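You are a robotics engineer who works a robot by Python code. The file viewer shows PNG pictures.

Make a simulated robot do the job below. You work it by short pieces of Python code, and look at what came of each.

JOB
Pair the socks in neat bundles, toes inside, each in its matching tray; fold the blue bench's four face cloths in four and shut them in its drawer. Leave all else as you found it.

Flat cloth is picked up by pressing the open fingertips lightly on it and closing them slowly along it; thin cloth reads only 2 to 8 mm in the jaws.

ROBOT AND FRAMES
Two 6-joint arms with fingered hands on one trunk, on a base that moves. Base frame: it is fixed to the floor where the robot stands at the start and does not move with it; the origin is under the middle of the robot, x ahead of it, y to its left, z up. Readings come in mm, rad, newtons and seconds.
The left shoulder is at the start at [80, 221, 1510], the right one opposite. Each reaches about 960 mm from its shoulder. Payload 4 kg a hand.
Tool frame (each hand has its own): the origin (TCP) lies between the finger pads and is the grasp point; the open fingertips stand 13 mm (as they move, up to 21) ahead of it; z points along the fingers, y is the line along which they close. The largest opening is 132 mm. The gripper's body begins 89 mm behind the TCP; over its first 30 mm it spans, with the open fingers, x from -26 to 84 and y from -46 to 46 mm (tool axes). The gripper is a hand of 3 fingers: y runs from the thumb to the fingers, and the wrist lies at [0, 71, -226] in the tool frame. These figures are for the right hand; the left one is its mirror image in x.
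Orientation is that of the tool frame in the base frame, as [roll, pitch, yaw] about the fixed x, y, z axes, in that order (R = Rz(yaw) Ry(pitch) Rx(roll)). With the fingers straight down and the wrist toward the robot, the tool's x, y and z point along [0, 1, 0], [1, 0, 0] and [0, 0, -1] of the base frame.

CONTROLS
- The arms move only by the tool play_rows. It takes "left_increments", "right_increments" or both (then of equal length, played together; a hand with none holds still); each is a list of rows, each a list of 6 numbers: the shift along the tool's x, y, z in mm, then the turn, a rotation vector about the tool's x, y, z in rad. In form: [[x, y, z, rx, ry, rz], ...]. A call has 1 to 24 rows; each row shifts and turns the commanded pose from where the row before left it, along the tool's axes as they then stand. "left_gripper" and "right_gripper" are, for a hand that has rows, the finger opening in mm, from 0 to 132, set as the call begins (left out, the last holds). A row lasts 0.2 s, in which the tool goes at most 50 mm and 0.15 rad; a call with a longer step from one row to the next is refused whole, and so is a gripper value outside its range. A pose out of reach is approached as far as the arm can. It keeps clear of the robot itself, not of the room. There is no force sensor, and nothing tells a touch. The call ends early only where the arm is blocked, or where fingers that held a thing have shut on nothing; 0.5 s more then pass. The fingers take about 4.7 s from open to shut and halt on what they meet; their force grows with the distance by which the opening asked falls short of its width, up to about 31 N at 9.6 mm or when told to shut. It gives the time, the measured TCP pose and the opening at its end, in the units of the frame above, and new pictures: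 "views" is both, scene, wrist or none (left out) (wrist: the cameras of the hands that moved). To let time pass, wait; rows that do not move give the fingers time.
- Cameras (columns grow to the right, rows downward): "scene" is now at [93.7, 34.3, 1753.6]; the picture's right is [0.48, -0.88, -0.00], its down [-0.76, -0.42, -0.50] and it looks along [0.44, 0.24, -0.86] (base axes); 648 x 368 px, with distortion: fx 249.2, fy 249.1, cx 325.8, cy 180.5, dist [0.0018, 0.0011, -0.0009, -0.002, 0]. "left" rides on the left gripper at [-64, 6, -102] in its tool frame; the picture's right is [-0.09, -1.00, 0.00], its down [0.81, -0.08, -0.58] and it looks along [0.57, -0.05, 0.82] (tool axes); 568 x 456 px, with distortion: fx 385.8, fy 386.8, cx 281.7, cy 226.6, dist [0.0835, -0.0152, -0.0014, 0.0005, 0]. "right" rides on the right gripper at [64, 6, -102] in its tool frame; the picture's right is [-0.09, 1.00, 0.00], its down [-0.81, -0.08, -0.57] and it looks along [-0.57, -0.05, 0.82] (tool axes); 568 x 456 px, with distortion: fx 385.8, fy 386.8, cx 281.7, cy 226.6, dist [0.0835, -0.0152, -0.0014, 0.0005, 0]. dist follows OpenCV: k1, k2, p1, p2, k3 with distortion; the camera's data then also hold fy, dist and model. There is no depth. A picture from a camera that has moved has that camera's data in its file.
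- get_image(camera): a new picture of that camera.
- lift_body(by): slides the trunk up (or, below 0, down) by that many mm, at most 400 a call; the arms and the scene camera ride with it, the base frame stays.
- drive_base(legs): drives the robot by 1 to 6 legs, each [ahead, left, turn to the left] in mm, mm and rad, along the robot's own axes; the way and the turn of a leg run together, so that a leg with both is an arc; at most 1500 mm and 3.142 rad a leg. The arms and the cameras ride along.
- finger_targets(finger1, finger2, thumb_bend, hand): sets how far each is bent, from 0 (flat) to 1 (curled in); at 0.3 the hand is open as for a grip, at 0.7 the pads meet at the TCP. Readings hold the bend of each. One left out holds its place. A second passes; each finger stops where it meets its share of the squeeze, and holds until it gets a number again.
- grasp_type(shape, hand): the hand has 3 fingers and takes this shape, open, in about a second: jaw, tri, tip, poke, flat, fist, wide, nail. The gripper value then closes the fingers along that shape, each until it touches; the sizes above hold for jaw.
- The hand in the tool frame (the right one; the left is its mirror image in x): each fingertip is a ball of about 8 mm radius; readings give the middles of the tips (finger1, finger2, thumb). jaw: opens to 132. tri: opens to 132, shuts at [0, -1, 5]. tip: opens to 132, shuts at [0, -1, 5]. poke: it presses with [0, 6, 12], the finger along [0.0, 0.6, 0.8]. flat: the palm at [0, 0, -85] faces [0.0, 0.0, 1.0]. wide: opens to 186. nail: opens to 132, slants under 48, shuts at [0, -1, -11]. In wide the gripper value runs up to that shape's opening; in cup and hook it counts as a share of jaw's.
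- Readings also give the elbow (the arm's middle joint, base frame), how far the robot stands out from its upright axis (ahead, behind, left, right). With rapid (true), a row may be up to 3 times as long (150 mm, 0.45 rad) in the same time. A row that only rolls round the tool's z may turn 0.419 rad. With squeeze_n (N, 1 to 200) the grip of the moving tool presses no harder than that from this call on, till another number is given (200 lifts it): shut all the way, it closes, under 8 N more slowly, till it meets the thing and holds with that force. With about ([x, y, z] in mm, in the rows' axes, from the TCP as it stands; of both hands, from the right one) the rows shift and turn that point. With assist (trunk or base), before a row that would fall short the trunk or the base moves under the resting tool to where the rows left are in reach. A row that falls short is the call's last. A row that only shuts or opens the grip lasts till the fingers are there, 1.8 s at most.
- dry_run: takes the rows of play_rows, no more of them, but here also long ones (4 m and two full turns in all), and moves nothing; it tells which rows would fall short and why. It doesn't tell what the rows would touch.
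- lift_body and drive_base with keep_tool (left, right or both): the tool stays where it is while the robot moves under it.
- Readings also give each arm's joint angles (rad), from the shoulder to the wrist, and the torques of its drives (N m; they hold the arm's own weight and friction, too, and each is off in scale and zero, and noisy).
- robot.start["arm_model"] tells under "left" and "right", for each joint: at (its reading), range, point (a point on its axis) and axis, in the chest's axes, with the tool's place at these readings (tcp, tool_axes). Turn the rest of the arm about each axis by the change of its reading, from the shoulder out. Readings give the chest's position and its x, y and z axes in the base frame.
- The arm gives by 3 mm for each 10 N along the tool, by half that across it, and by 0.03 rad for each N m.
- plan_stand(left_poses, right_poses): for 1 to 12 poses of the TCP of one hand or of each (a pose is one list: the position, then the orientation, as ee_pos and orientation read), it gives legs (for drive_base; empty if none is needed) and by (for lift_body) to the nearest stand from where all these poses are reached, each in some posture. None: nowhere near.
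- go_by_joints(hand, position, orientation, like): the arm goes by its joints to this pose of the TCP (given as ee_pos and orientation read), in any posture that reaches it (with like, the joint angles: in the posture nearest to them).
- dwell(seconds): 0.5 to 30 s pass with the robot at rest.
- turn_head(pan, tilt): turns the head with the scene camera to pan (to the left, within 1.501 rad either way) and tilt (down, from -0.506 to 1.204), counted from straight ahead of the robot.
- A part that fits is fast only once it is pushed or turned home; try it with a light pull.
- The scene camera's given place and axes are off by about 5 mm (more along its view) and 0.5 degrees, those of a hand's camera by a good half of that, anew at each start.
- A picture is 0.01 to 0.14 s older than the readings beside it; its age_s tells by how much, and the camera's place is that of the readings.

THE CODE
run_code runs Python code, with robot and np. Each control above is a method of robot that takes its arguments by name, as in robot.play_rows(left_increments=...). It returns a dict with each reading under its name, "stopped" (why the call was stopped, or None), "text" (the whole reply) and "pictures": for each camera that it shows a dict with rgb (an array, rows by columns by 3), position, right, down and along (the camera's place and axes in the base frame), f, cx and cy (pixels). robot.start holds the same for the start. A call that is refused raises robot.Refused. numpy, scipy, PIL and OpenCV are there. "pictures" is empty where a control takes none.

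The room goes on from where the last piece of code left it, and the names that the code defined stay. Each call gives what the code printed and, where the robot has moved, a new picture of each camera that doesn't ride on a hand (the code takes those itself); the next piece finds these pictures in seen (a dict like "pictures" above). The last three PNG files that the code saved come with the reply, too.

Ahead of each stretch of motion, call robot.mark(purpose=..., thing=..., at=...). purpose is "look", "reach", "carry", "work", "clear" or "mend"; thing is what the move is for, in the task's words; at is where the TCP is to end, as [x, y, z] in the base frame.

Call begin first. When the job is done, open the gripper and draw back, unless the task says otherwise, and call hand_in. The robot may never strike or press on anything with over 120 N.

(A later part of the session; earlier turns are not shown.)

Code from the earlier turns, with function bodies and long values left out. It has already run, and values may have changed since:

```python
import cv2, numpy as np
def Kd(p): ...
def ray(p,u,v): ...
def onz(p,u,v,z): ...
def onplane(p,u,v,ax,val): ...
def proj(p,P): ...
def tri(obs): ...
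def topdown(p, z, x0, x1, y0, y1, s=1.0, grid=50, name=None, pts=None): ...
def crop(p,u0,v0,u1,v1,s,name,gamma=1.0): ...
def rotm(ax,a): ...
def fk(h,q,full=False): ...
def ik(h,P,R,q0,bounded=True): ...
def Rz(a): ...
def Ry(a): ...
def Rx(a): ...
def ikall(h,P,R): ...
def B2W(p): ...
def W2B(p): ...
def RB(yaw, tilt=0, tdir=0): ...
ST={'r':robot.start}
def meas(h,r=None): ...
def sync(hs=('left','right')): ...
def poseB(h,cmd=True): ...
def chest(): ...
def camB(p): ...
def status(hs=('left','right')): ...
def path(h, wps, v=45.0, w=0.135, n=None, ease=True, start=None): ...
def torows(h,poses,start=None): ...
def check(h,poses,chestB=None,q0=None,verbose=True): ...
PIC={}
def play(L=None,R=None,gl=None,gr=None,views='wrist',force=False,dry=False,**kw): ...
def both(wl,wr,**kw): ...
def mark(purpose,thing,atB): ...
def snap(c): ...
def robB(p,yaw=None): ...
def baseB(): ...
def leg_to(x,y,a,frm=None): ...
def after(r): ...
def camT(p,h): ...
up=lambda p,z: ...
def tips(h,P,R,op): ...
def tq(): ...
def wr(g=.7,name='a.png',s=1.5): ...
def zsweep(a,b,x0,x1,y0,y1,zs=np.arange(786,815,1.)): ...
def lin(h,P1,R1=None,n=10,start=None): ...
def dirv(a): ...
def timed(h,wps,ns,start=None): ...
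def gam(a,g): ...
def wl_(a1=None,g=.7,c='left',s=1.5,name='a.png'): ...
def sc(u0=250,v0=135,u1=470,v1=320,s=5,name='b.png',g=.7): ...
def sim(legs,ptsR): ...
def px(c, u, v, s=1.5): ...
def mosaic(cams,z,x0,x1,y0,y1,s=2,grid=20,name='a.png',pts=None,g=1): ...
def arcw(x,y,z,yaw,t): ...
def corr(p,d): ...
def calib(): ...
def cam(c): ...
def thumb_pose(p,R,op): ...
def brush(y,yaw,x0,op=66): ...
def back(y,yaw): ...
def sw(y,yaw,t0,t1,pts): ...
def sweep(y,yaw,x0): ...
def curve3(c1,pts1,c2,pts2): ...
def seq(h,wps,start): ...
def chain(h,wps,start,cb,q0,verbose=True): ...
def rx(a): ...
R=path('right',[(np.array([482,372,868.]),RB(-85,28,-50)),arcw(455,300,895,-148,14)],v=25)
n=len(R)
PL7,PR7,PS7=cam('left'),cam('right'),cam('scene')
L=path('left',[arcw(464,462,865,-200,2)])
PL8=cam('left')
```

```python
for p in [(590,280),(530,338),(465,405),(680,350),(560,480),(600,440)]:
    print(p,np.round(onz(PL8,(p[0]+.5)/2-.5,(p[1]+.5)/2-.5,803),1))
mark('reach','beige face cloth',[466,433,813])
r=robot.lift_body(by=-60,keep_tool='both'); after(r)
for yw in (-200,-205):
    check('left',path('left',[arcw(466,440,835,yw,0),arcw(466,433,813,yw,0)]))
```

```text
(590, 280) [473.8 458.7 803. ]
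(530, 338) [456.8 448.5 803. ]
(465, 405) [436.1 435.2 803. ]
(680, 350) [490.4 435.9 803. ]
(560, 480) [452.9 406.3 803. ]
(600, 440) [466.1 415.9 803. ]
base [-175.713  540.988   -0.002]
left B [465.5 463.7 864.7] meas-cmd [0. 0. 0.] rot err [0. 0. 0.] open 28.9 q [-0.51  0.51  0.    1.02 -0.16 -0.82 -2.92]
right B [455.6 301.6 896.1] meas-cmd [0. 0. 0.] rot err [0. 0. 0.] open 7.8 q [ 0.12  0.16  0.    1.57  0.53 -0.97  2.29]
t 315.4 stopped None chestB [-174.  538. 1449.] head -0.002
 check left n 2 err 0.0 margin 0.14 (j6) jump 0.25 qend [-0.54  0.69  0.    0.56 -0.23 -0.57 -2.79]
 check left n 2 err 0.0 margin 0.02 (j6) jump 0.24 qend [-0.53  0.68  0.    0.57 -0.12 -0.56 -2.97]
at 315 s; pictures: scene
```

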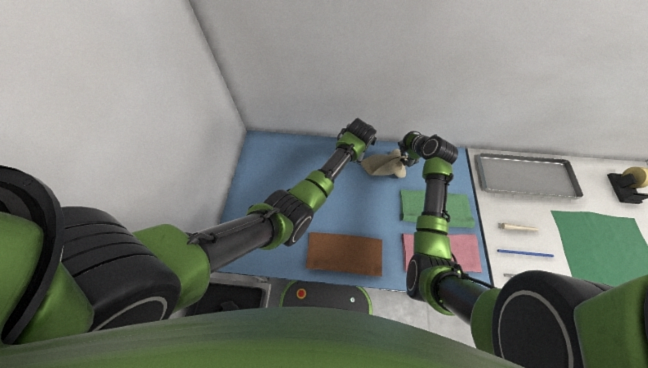

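```python
G=arcw(467,429,813,-200,0)
L=timed('left',[arcw(466.5,434,838,-200,0),arcw(467,429,820,-200,0),G],[2,2,2])
play(L); a1=PIC['left']['rgb'].copy()
play([G]*7,gl=0); wl_(a1,.8,'left',1.5)
```

```text
left B [468.4 427.8 816.4] meas-cmd [ 1.4 -1.2  3.4] rot err [-0.001 -0.003 -0.001] open 29.2 q [-0.55  0.7   0.    0.54 -0.25 -0.57 -2.78]
t 316.9 stopped None chestB [-175.  538. 1449.] head -0.002
left B [468.3 428.  814.1] meas-cmd [ 1.3 -1.   1.1] rot err [ 0.001 -0.002 -0.   ] open 0.0 q [-0.55  0.7   0.    0.54 -0.25 -0.56 -2.77]
t 320.4 stopped None chestB [-174.  538. 1449.] head -0.002
at 320 s; pictures: scene, a.png
```

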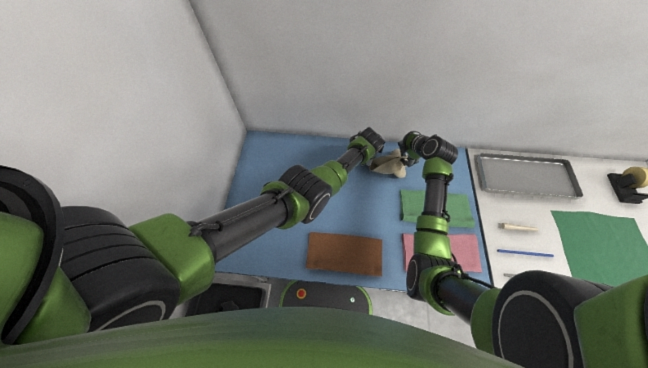

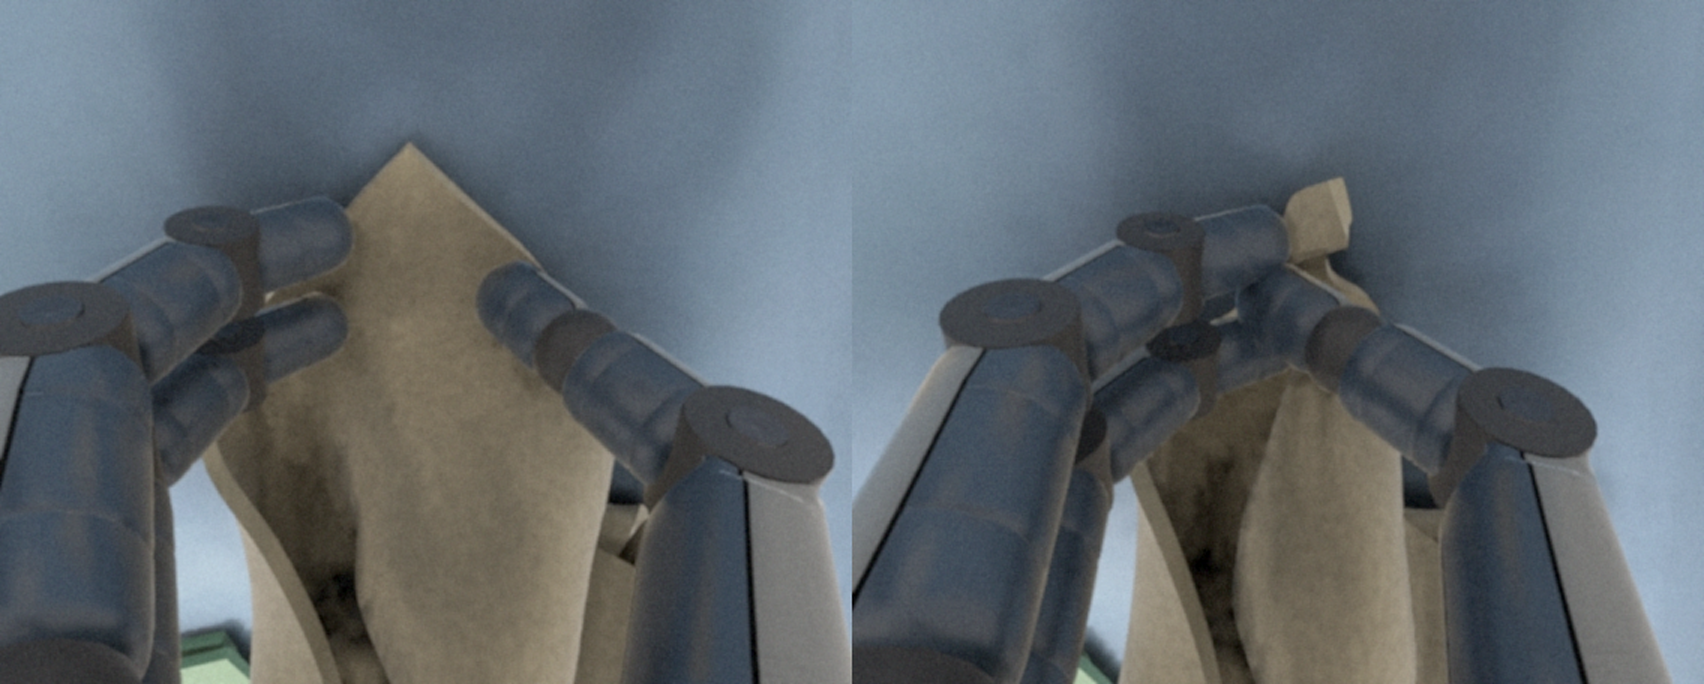

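```python
snap('right'); crop(cam('left'),170,90,400,300,5,'a.png',gamma=.7); crop(cam('right'),100,180,400,456,4,'b.png',gamma=.8)
print(ST['r']['left_fingertips'],ST['r']['left_bend'])
```

```text
[[-11.6, 3.5, 4.8], [11.6, -2.0, 2.0], [-0.1, -1.6, 0.0]] [0.72, 0.74, 0.77]
at 320 s; pictures: a.png, b.png
```

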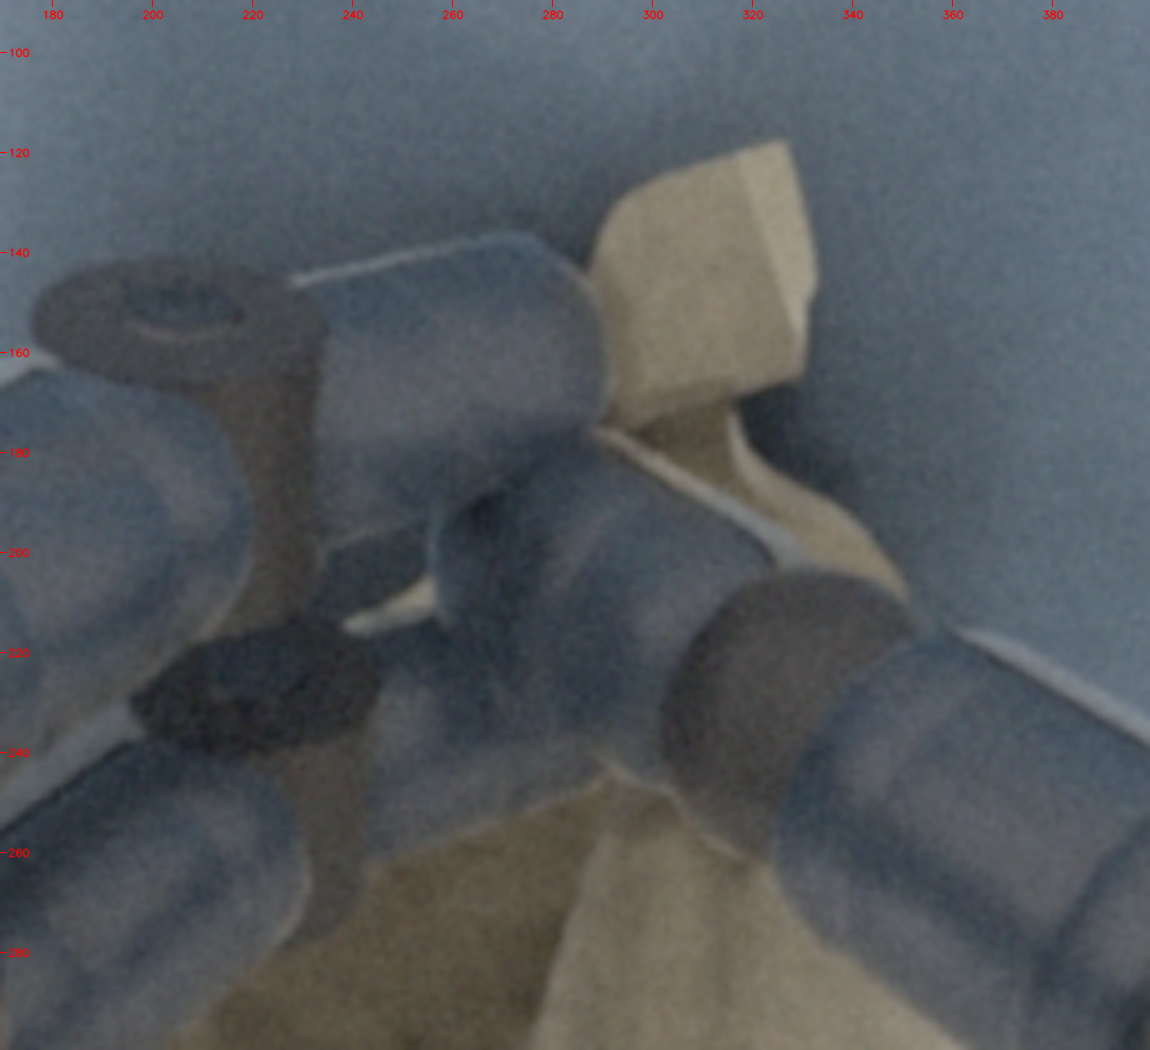

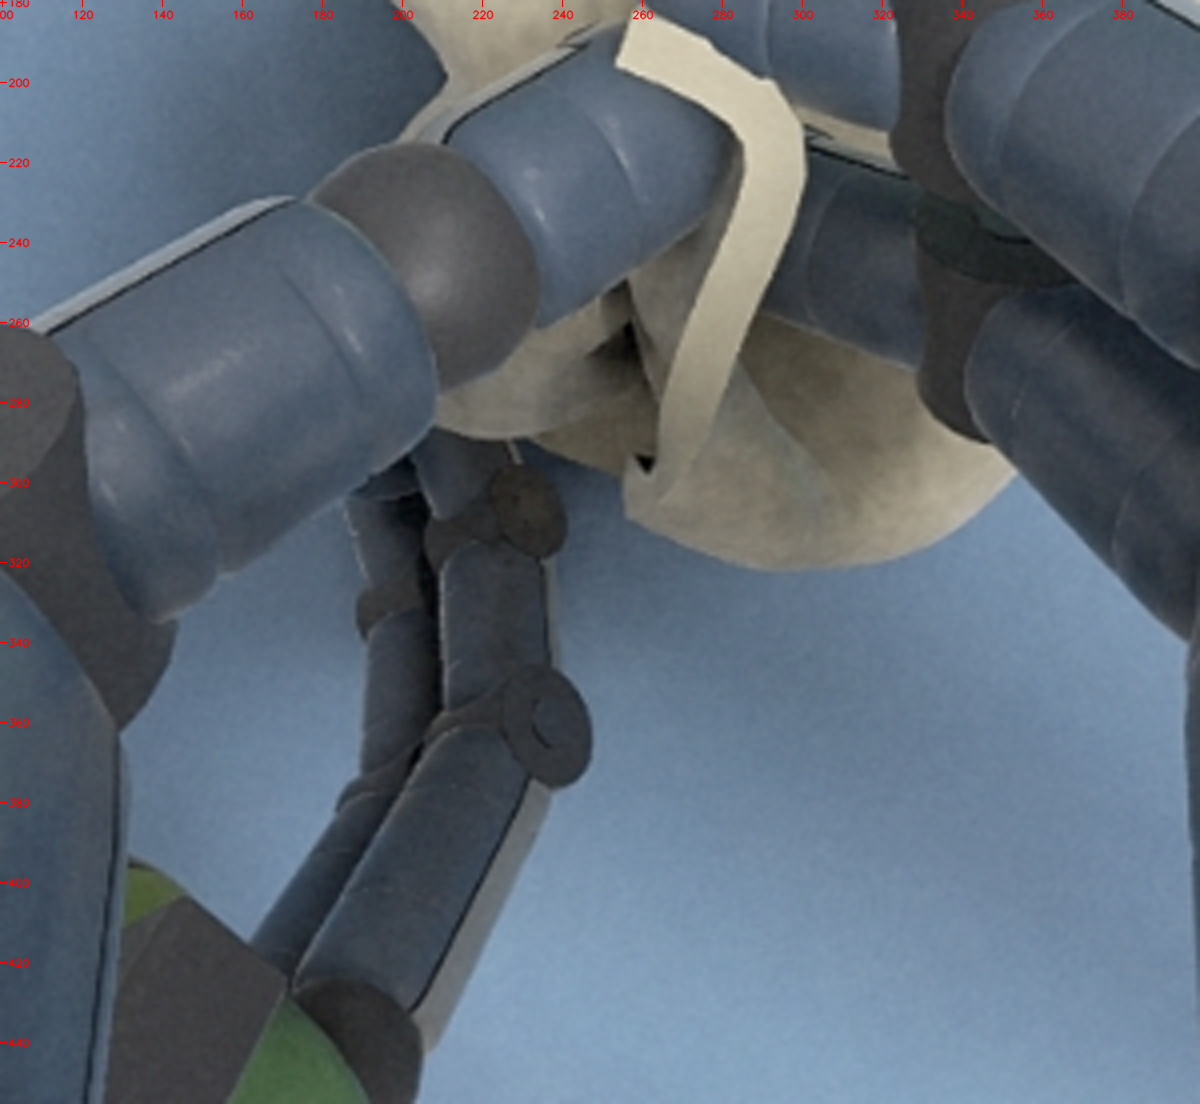

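```python
mark('mend','beige face cloth',[467,429,830])
play(lin('left',[467,429,830],n=2)); PL9=cam('left'); wl_(None,.8,'left',2)
```

```text
left B [466.8 429.3 830. ] meas-cmd [-0.2  0.3  0. ] rot err [ 0.  0. -0.] open 0.0 q [-0.55  0.65  0.    0.69 -0.22 -0.66 -2.81]
t 322.1 stopped None chestB [-174.  538. 1449.] head -0.002
at 322 s; pictures: scene, a.png
```

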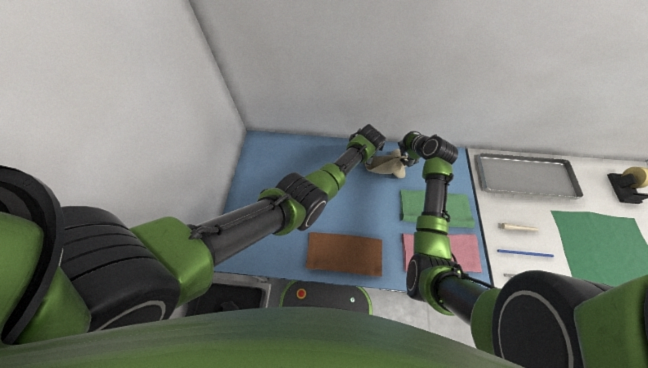

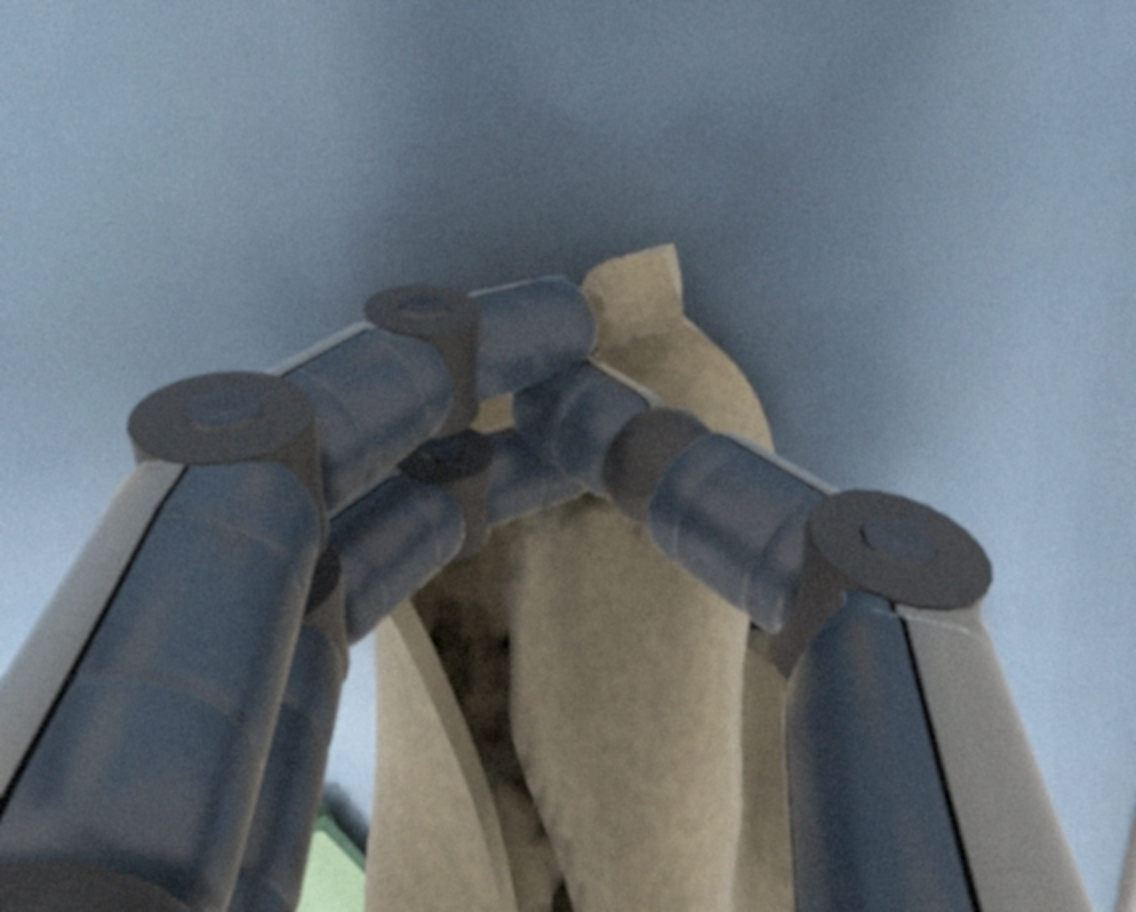

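```python
mark('mend','beige face cloth',[466,425,836])
play(timed('left',[arcw(466,428,828,-200,0),arcw(466,428,840,-200,0)],[5,3]),gl=42); PL9=cam('left'); wl_(None,.8,'left',2)
```

```text
left B [465.7 428.1 840.2] meas-cmd [-0.3  0.1  0.2] rot err [ 0.  0. -0.] open 41.1 q [-0.55  0.63  0.    0.75 -0.21 -0.7  -2.83]
t 324.1 stopped None chestB [-174.  538. 1449.] head -0.002
at 324 s; pictures: scene, a.png
```

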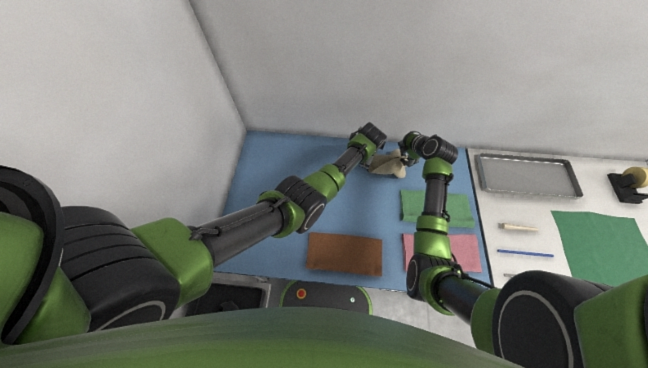

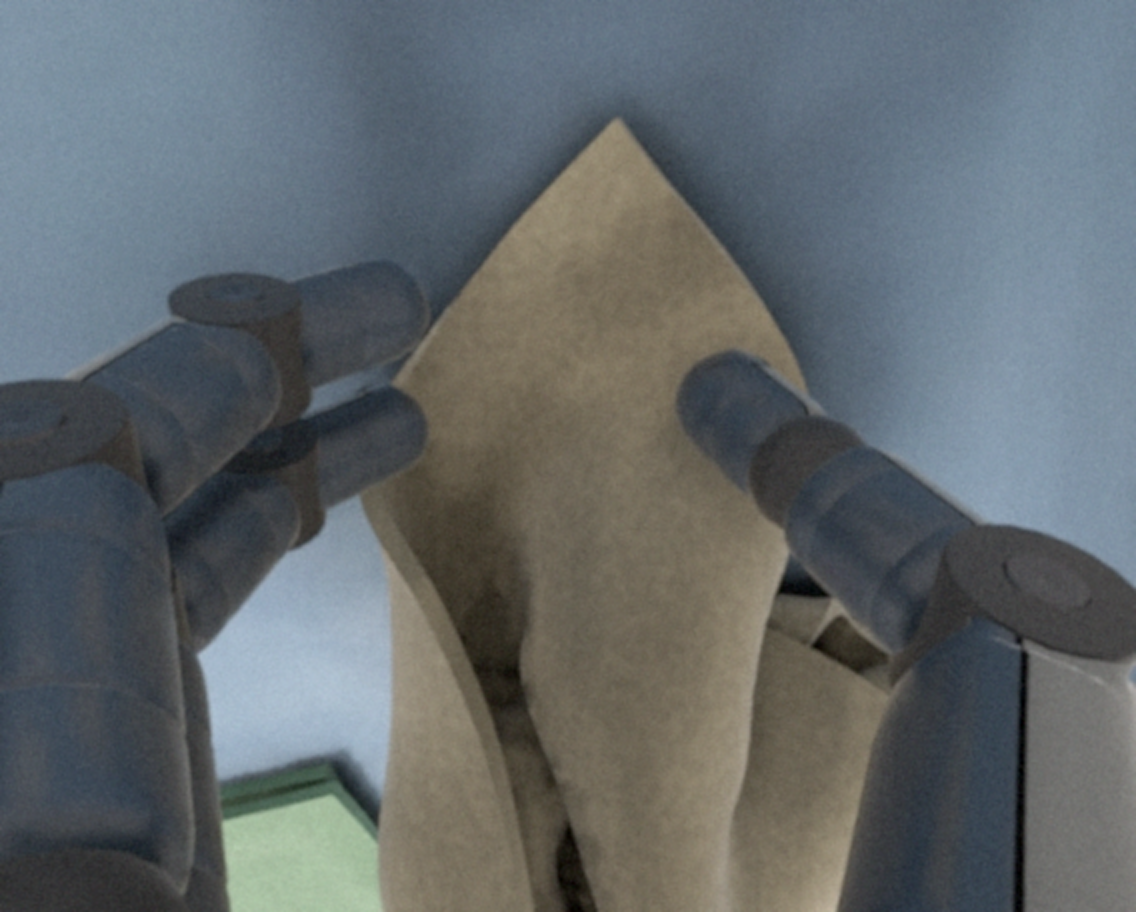

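```python
Q=[onz(PL9,(p[0]+.5)/2-.5,(p[1]+.5)/2-.5,804) for p in [(618,118),(510,232),(400,378),(720,245),(800,375)]]; print(np.round(Q,1))
A=Q[0]; d1=Q[2]-A; d2=Q[4]-A; b=d1/np.linalg.norm(d1)+d2/np.linalg.norm(d2); b/=np.linalg.norm(b)
g=A+39*b; print(np.round(g,1),np.degrees(np.arctan2(b[1],b[0])))
G=arcw(g[0]-1,g[1],812.5,-200,0); print([np.round(t) for t in tips('left',G[0],G[1],41)])
mark('mend','beige face cloth',G[0])
play(timed('left',[arcw(g[0]-1,g[1],821,-200,0),G],[2,2])); a1=PIC['left']['rgb'].copy()
play([G]*9,gl=0); wl_(a1,.8,'left',1.5); print(ST['r']['left_fingertips'],ST['r']['left_bend'])
```

```text
[[485.6 459.5 804. ]
 [462.4 446.  804. ]
 [431.3 422.6 804. ]
 [499.1 433.4 804. ]
 [511.  401.8 804. ]]
[474.9 422.  804. ] -106.04377851040645
[array([443., 420., 808.]), array([451., 443., 808.]), array([502., 412., 808.])]
left B [475.6 421.  816.3] meas-cmd [ 1.7 -1.   3.8] rot err [-0.002 -0.001 -0.001] open 42.2 q [-0.55  0.8   0.    0.36 -0.28 -0.48 -2.73]
t 325.5 stopped None chestB [-175.  538. 1449.] head -0.002
left B [475.9 420.3 815.8] meas-cmd [ 2.  -1.8  3.3] rot err [-0.004 -0.005 -0.   ] open 0.0 q [-0.55  0.79  0.    0.37 -0.29 -0.48 -2.73]
t 330.1 stopped None chestB [-175.  538. 1449.] head -0.002
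[[-12.2, 2.1, 6.3], [12.2, 4.5, 5.1], [0.5, -7.2, 3.0]] [0.72, 0.72, 0.73]
at 330 s; pictures: scene, a.png
```

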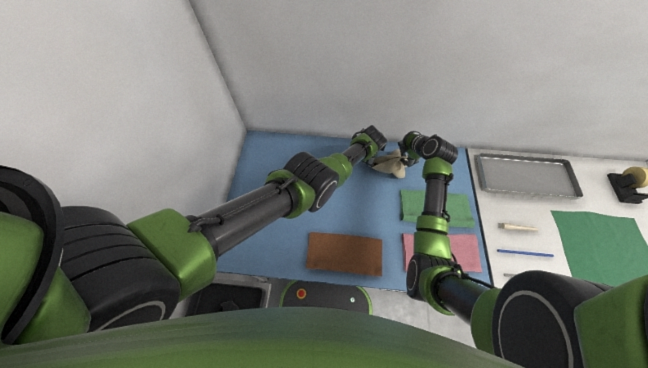

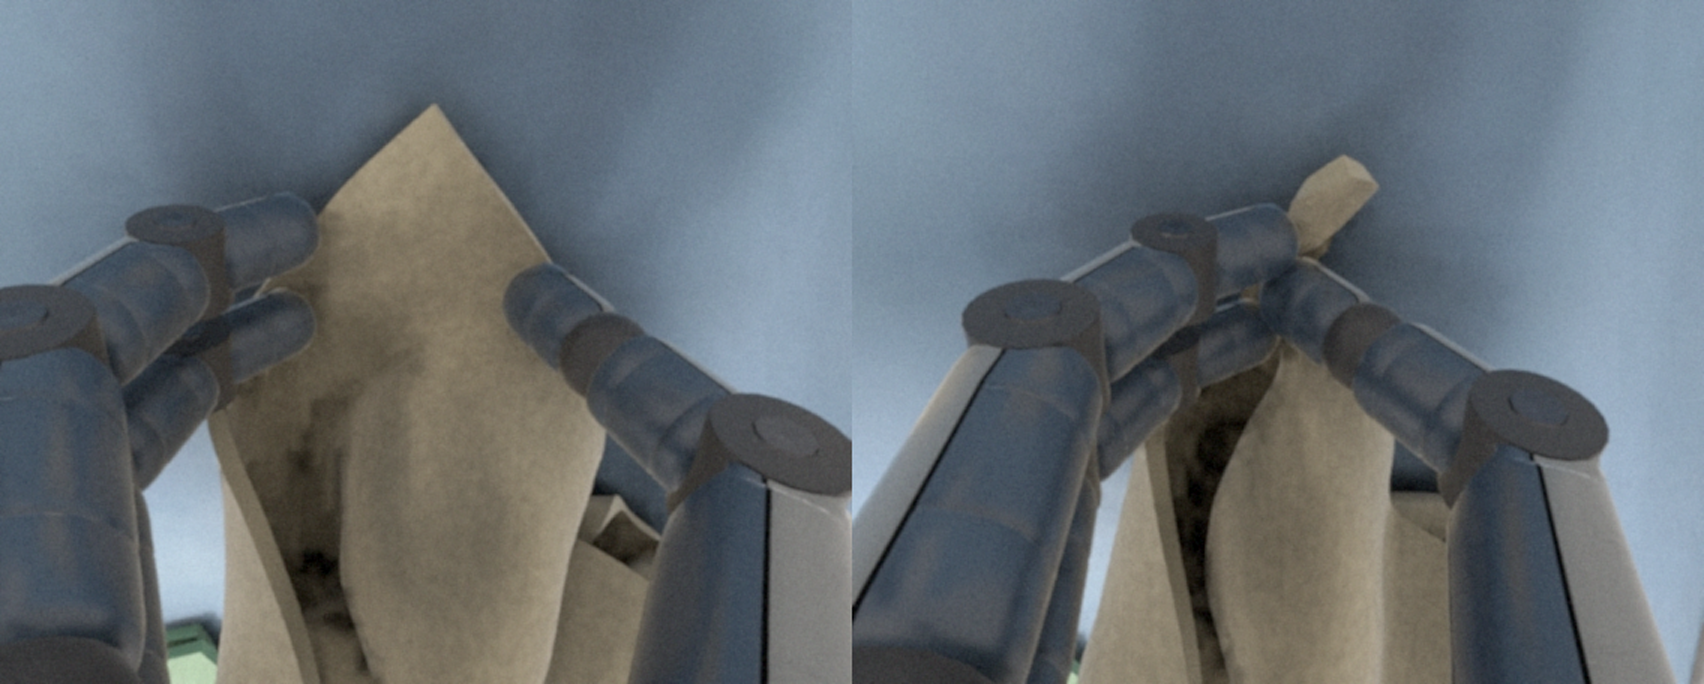

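```python
crop(cam('left'),170,70,400,300,4,'b.png',gamma=.7)
mark('work','beige face cloth',[462,455,870])
L,R=both([arcw(472,426,840,-198,3),arcw(462,455,875,-188,10)],[arcw(452,302,905,-150,15)],v=22)
play(L,R); wr(.8,'a.png'); crop(cam('left'),170,70,400,300,4,'c.png',gamma=.7); print(ST['r']['left_fingertips'],ST['r']['left_bend'])
```

```text
left B [461.8 455.9 874.9] meas-cmd [-0.2  0.9 -0.1] rot err [-0.005 -0.001 -0.006] open 0.0 q [-0.57  0.44  0.    1.14 -0.48 -0.81 -2.52]
right B [452.7 302.  904.6] meas-cmd [ 0.7 -0.  -0.4] rot err [-0.     0.002  0.006] open 7.8 q [ 0.12  0.14  0.    1.61  0.52 -0.96  2.32]
t 331.7 stopped None chestB [-174.  538. 1449.] head -0.002
[[-11.9, -0.9, 2.8], [11.9, 1.0, 3.3], [0.8, -0.4, -0.2]] [0.74, 0.73, 0.76]
at 332 s; pictures: scene, b.png, a.png, c.png
```

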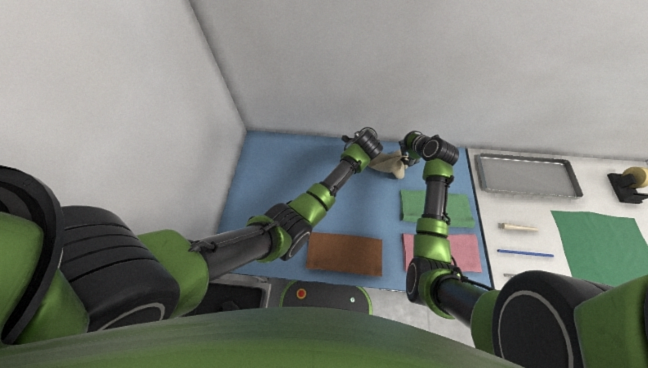

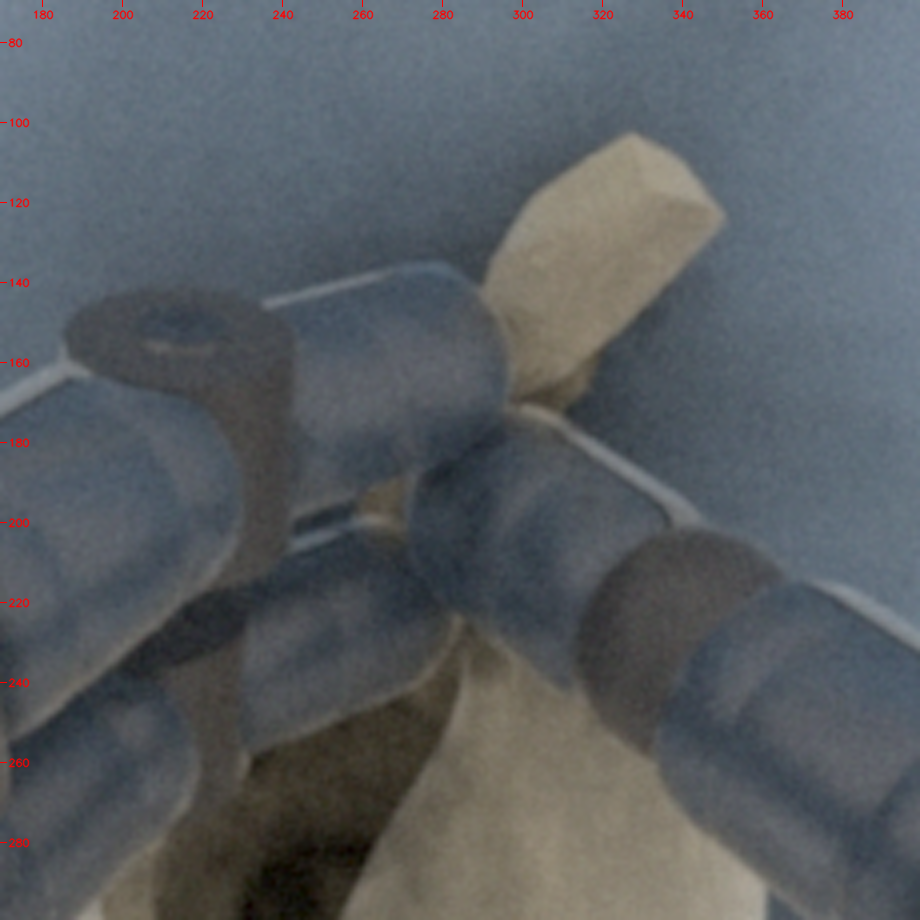

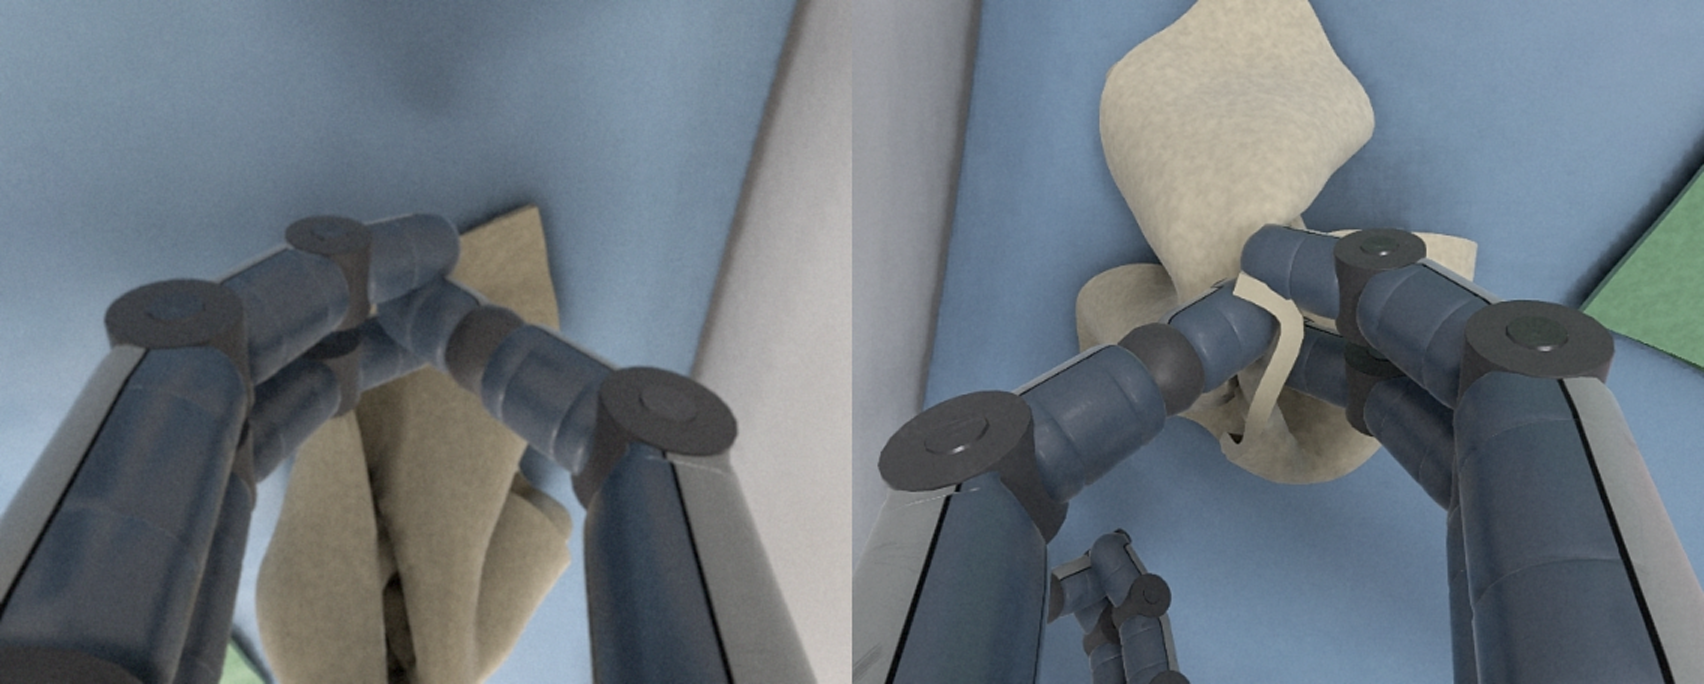

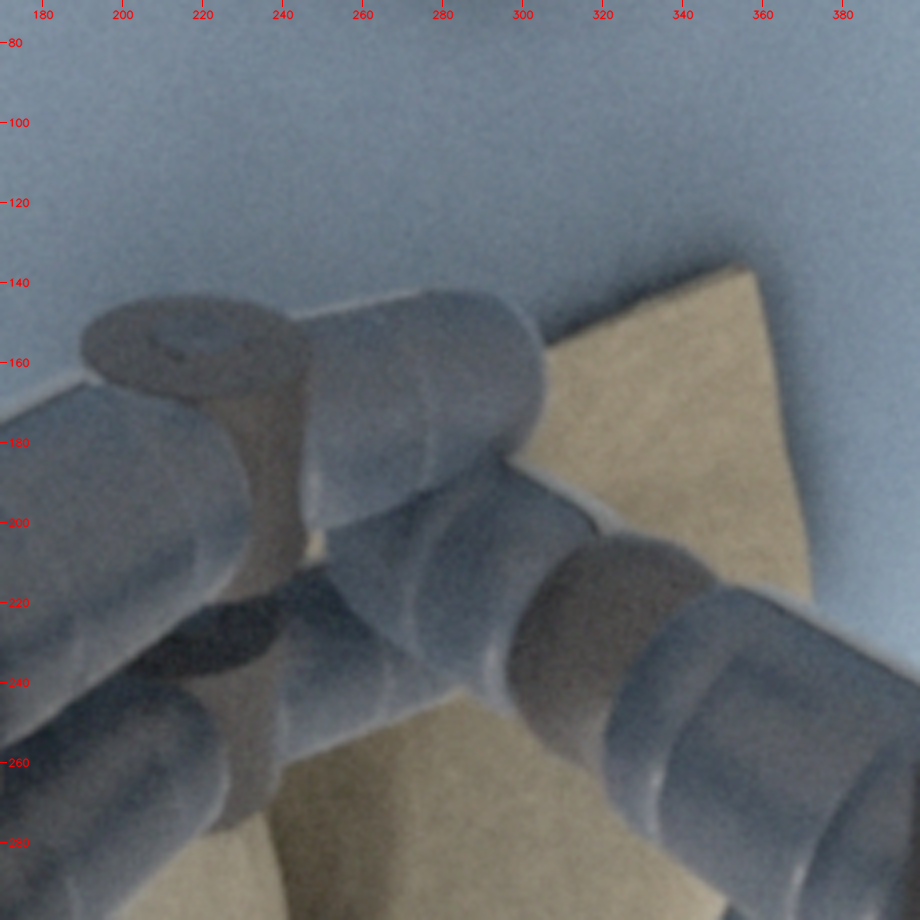

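```python
PL9=cam('left')
Q=[onz(PL9,*p,803) for p in [(358,137),(307,157),(365,170),(372,218)]]; print(np.round(Q,1))
print(np.degrees(np.arctan2(*(Q[1]-Q[0])[[1,0]])),np.degrees(np.arctan2(*(Q[3]-Q[0])[[1,0]])))
mark('mend','beige face cloth',[478,425,850])
r=robot.lift_body(by=-80,keep_tool='both'); after(r)
L=path('left',[arcw(476,430,855,-158,0)])
check('left',L+[arcw(478,418,813,-158,0)])
play(L,gl=36); PL9=cam('left'); snap('right'); wr(.8,'a.png')
```

```text
[[514.5 443.  803. ]
 [488.4 436.  803. ]
 [519.6 424.  803. ]
 [526.2 392.  803. ]]
-164.90226018076854 -77.02304640701212
base [-175.713  540.988   -0.002]
left B [461.1 455.9 875.7] meas-cmd [0. 0. 0.] rot err [0. 0. 0.] open 0.0 q [-0.57  0.44  0.    1.37 -0.4  -1.02 -2.65]
right B [451.9 302.3 905.1] meas-cmd [0. 0. 0.] rot err [0. 0. 0.] open 7.8 q [ 0.12  0.18  0.    1.8   0.46 -1.16  2.44]
t 333.8 stopped None chestB [-174.  538. 1369.] head -0.002
 check left n 7 err 0.0 margin 0.42 (j6) jump 0.29 qend [-0.62  0.81  0.    0.58 -0.67 -1.07 -1.9 ]
left B [477.5 429.4 853.9] meas-cmd [ 1.5 -0.6 -1.1] rot err [ 0.005  0.    -0.003] open 35.0 q [-0.61  0.72  0.    0.87 -0.62 -1.23 -2.04]
t 336.3 stopped None chestB [-174.  538. 1369.] head -0.002
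at 336 s; pictures: scene, a.png
```

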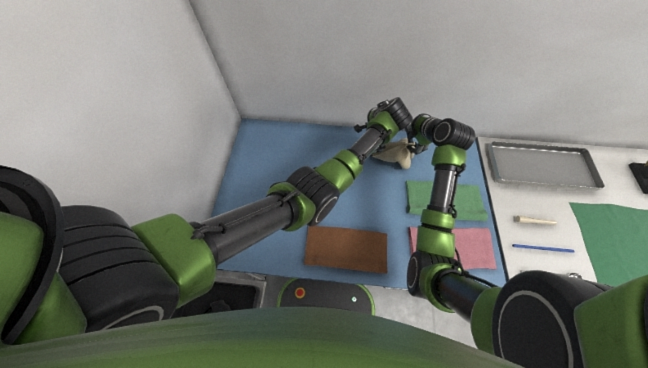

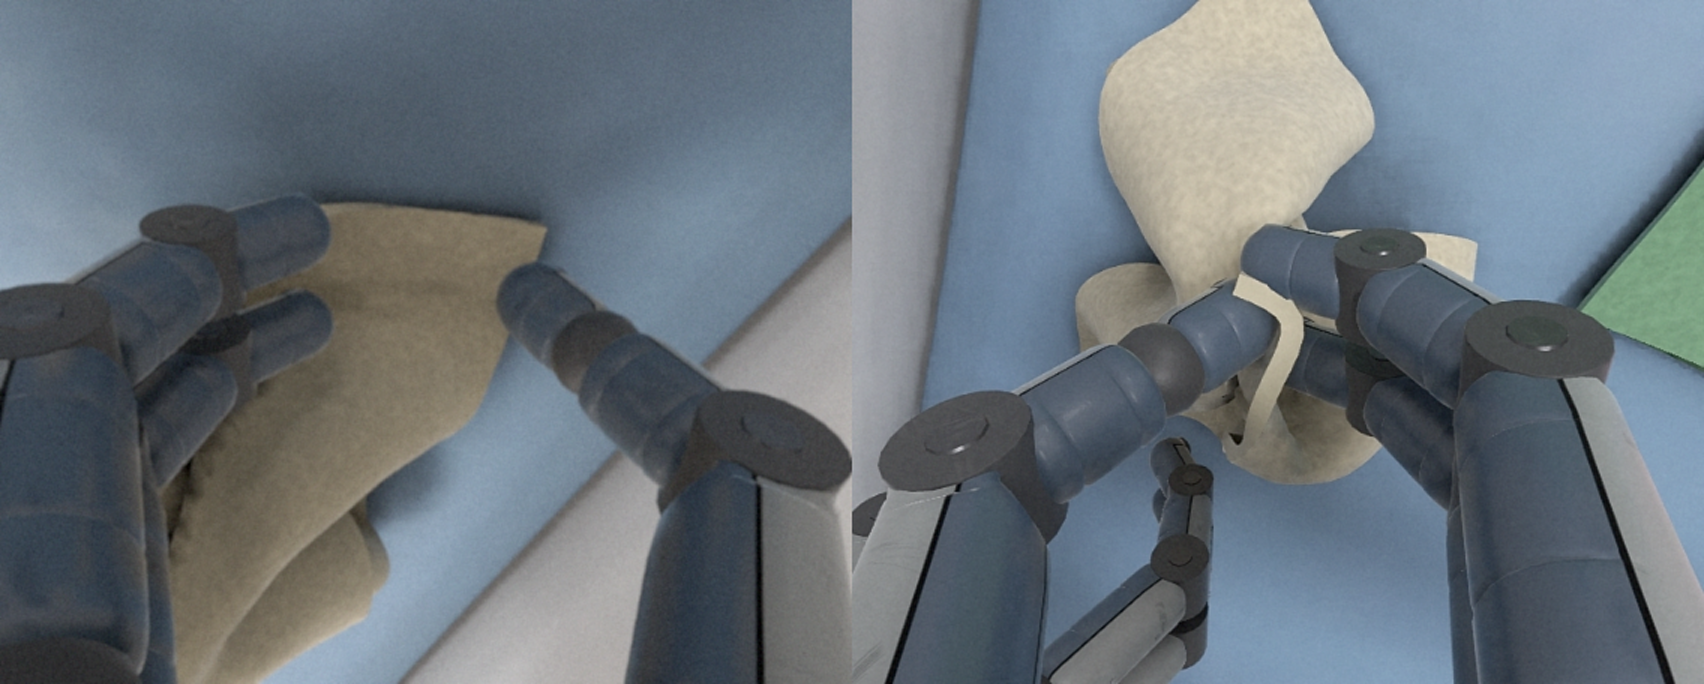

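```python
Q=[onz(PL9,*px('left',*p),803) for p in [(547,227),(420,208),(505,335)]]; print(np.round(Q,1))
G=arcw(485,414,812.8,-166,0); print([np.round(t) for t in tips('left',G[0],G[1],36)])
mark('mend','beige face cloth',G[0])
L=timed('left',[arcw(485,415,824,-166,0),G],[3,2]); check('left',L)
play(L); a1=PIC['left']['rgb'].copy()
play([G]*9,gl=0); wl_(a1,.8,'left',1.5); print(ST['r']['left_fingertips'],ST['r']['left_bend'])
```

```text
[[512.4 442.3 803. ]
 [477.4 431.2 803. ]
 [521.4 405.  803. ]]
[array([463., 396., 808.]), array([457., 419., 808.]), array([511., 421., 809.])]
 check left n 5 err 0.0 margin 0.55 (j3) jump 0.08 qend [-0.61  0.81  0.    0.58 -0.62 -0.99 -2.04]
left B [487.3 413.1 816.5] meas-cmd [ 2.3 -0.9  3.7] rot err [ 0.004 -0.006  0.001] open 36.0 q [-0.61  0.81  0.    0.58 -0.63 -0.99 -2.04]
t 338.1 stopped None chestB [-175.  538. 1369.] head -0.002
left B [488.1 412.  816. ] meas-cmd [ 3.1 -2.   3.2] rot err [ 0.002 -0.008  0.001] open 3.1 q [-0.61  0.81  0.    0.58 -0.63 -0.99 -2.03]
t 342.3 stopped None chestB [-175.  538. 1369.] head -0.002
[[-12.8, 6.3, 4.4], [12.6, 5.8, 3.7], [0.3, -11.1, 2.8]] [0.71, 0.71, 0.68]
at 342 s; pictures: scene, a.png
```

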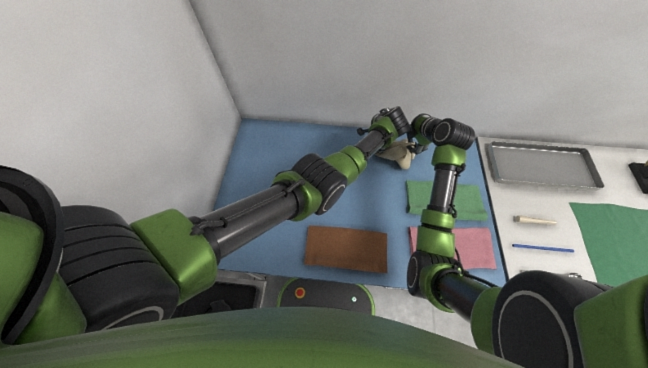

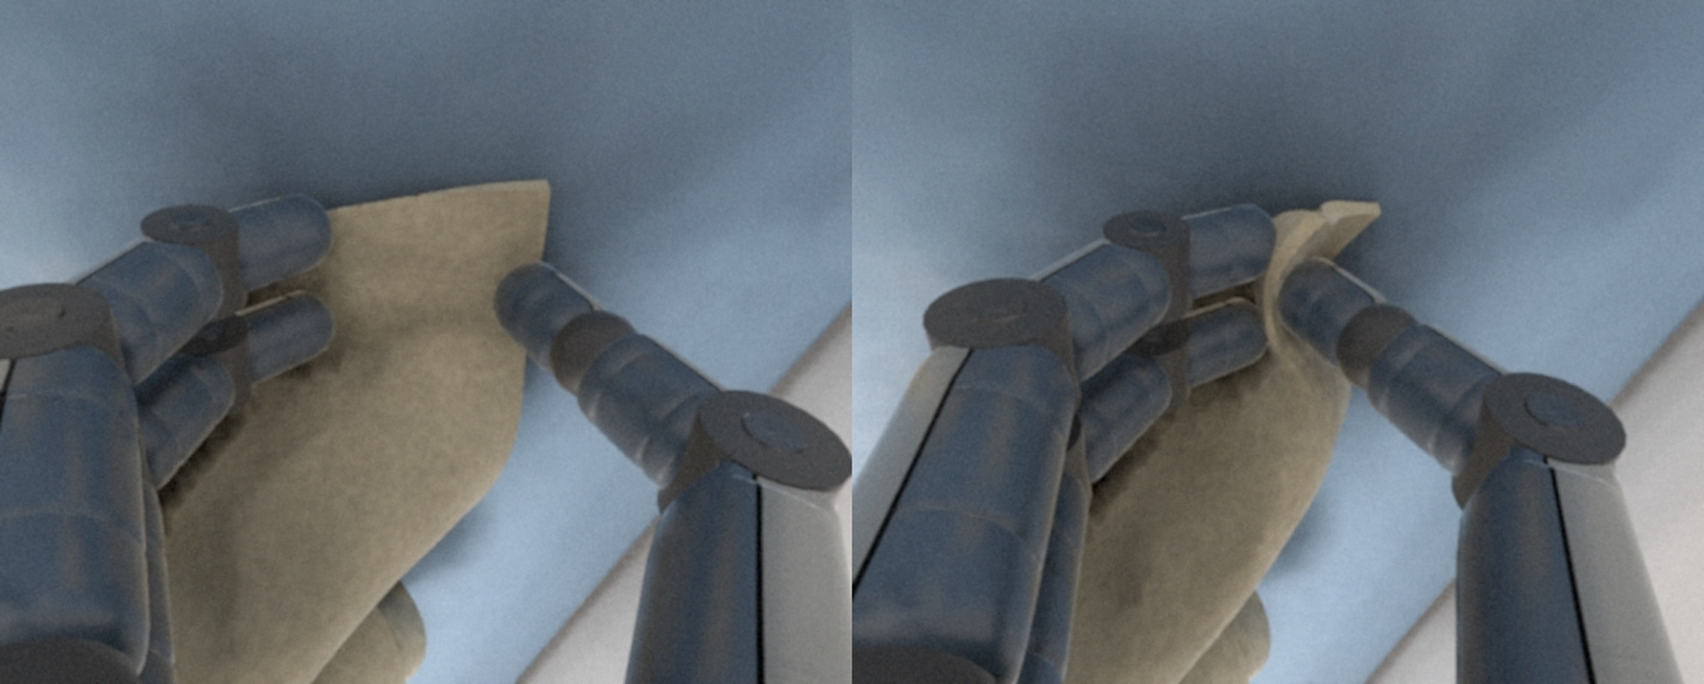

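```python
mark('work','beige face cloth',[440,525,1100])
L,R=both([arcw(482,425,850,-158,3),arcw(455,500,920,-128,12),arcw(440,525,960,-112,18)],[arcw(440,340,960,-155,20)],v=35)
play(L,R,dry=True)
play(L,R,views=None)
r=robot.lift_body(by=145); after(r)
snap('left');snap('right'); wr(.8,'a.png'); sc(290,110,450,250,7,g=.9)
```

```text
check left n 9 err 0.0 margin 0.20 (j5) jump 0.16 qend [-0.59  0.48  0.    1.53 -0.89 -1.8  -1.56]
 check right n 9 err 0.0 margin 0.35 (j6) jump 0.03 qend [ 0.01  0.14  0.    1.98  0.31 -1.15  2.66]
left B [440.6 523.8 959.2] meas-cmd [ 0.6 -1.2 -0.8] rot err [ 0.004 -0.002 -0.001] open 3.1 q [-0.6   0.48  0.    1.53 -0.9  -1.81 -1.56]
right B [439.9 339.7 959.8] meas-cmd [-0.1 -0.3 -0.2] rot err [ 0.    -0.003 -0.002] open 7.8 q [ 0.01  0.13  0.    1.99  0.32 -1.14  2.65]
t 344.6 stopped None chestB [-174.  538. 1369.] head -0.002
base [-175.713  540.988   -0.002]
left B [ 440.4  523.8 1103.9] meas-cmd [0. 0. 0.] rot err [0. 0. 0.] open 3.1 q [-0.6   0.48  0.    1.53 -0.89 -1.81 -1.56]
right B [ 439.8  339.9 1103.6] meas-cmd [0. 0. 0.] rot err [0. 0. 0.] open 7.8 q [ 0.01  0.13  0.    1.99  0.32 -1.14  2.65]
t 346.9 stopped None chestB [-175.  538. 1515.] head -0.002
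at 350 s; pictures: scene, a.png, b.png
```

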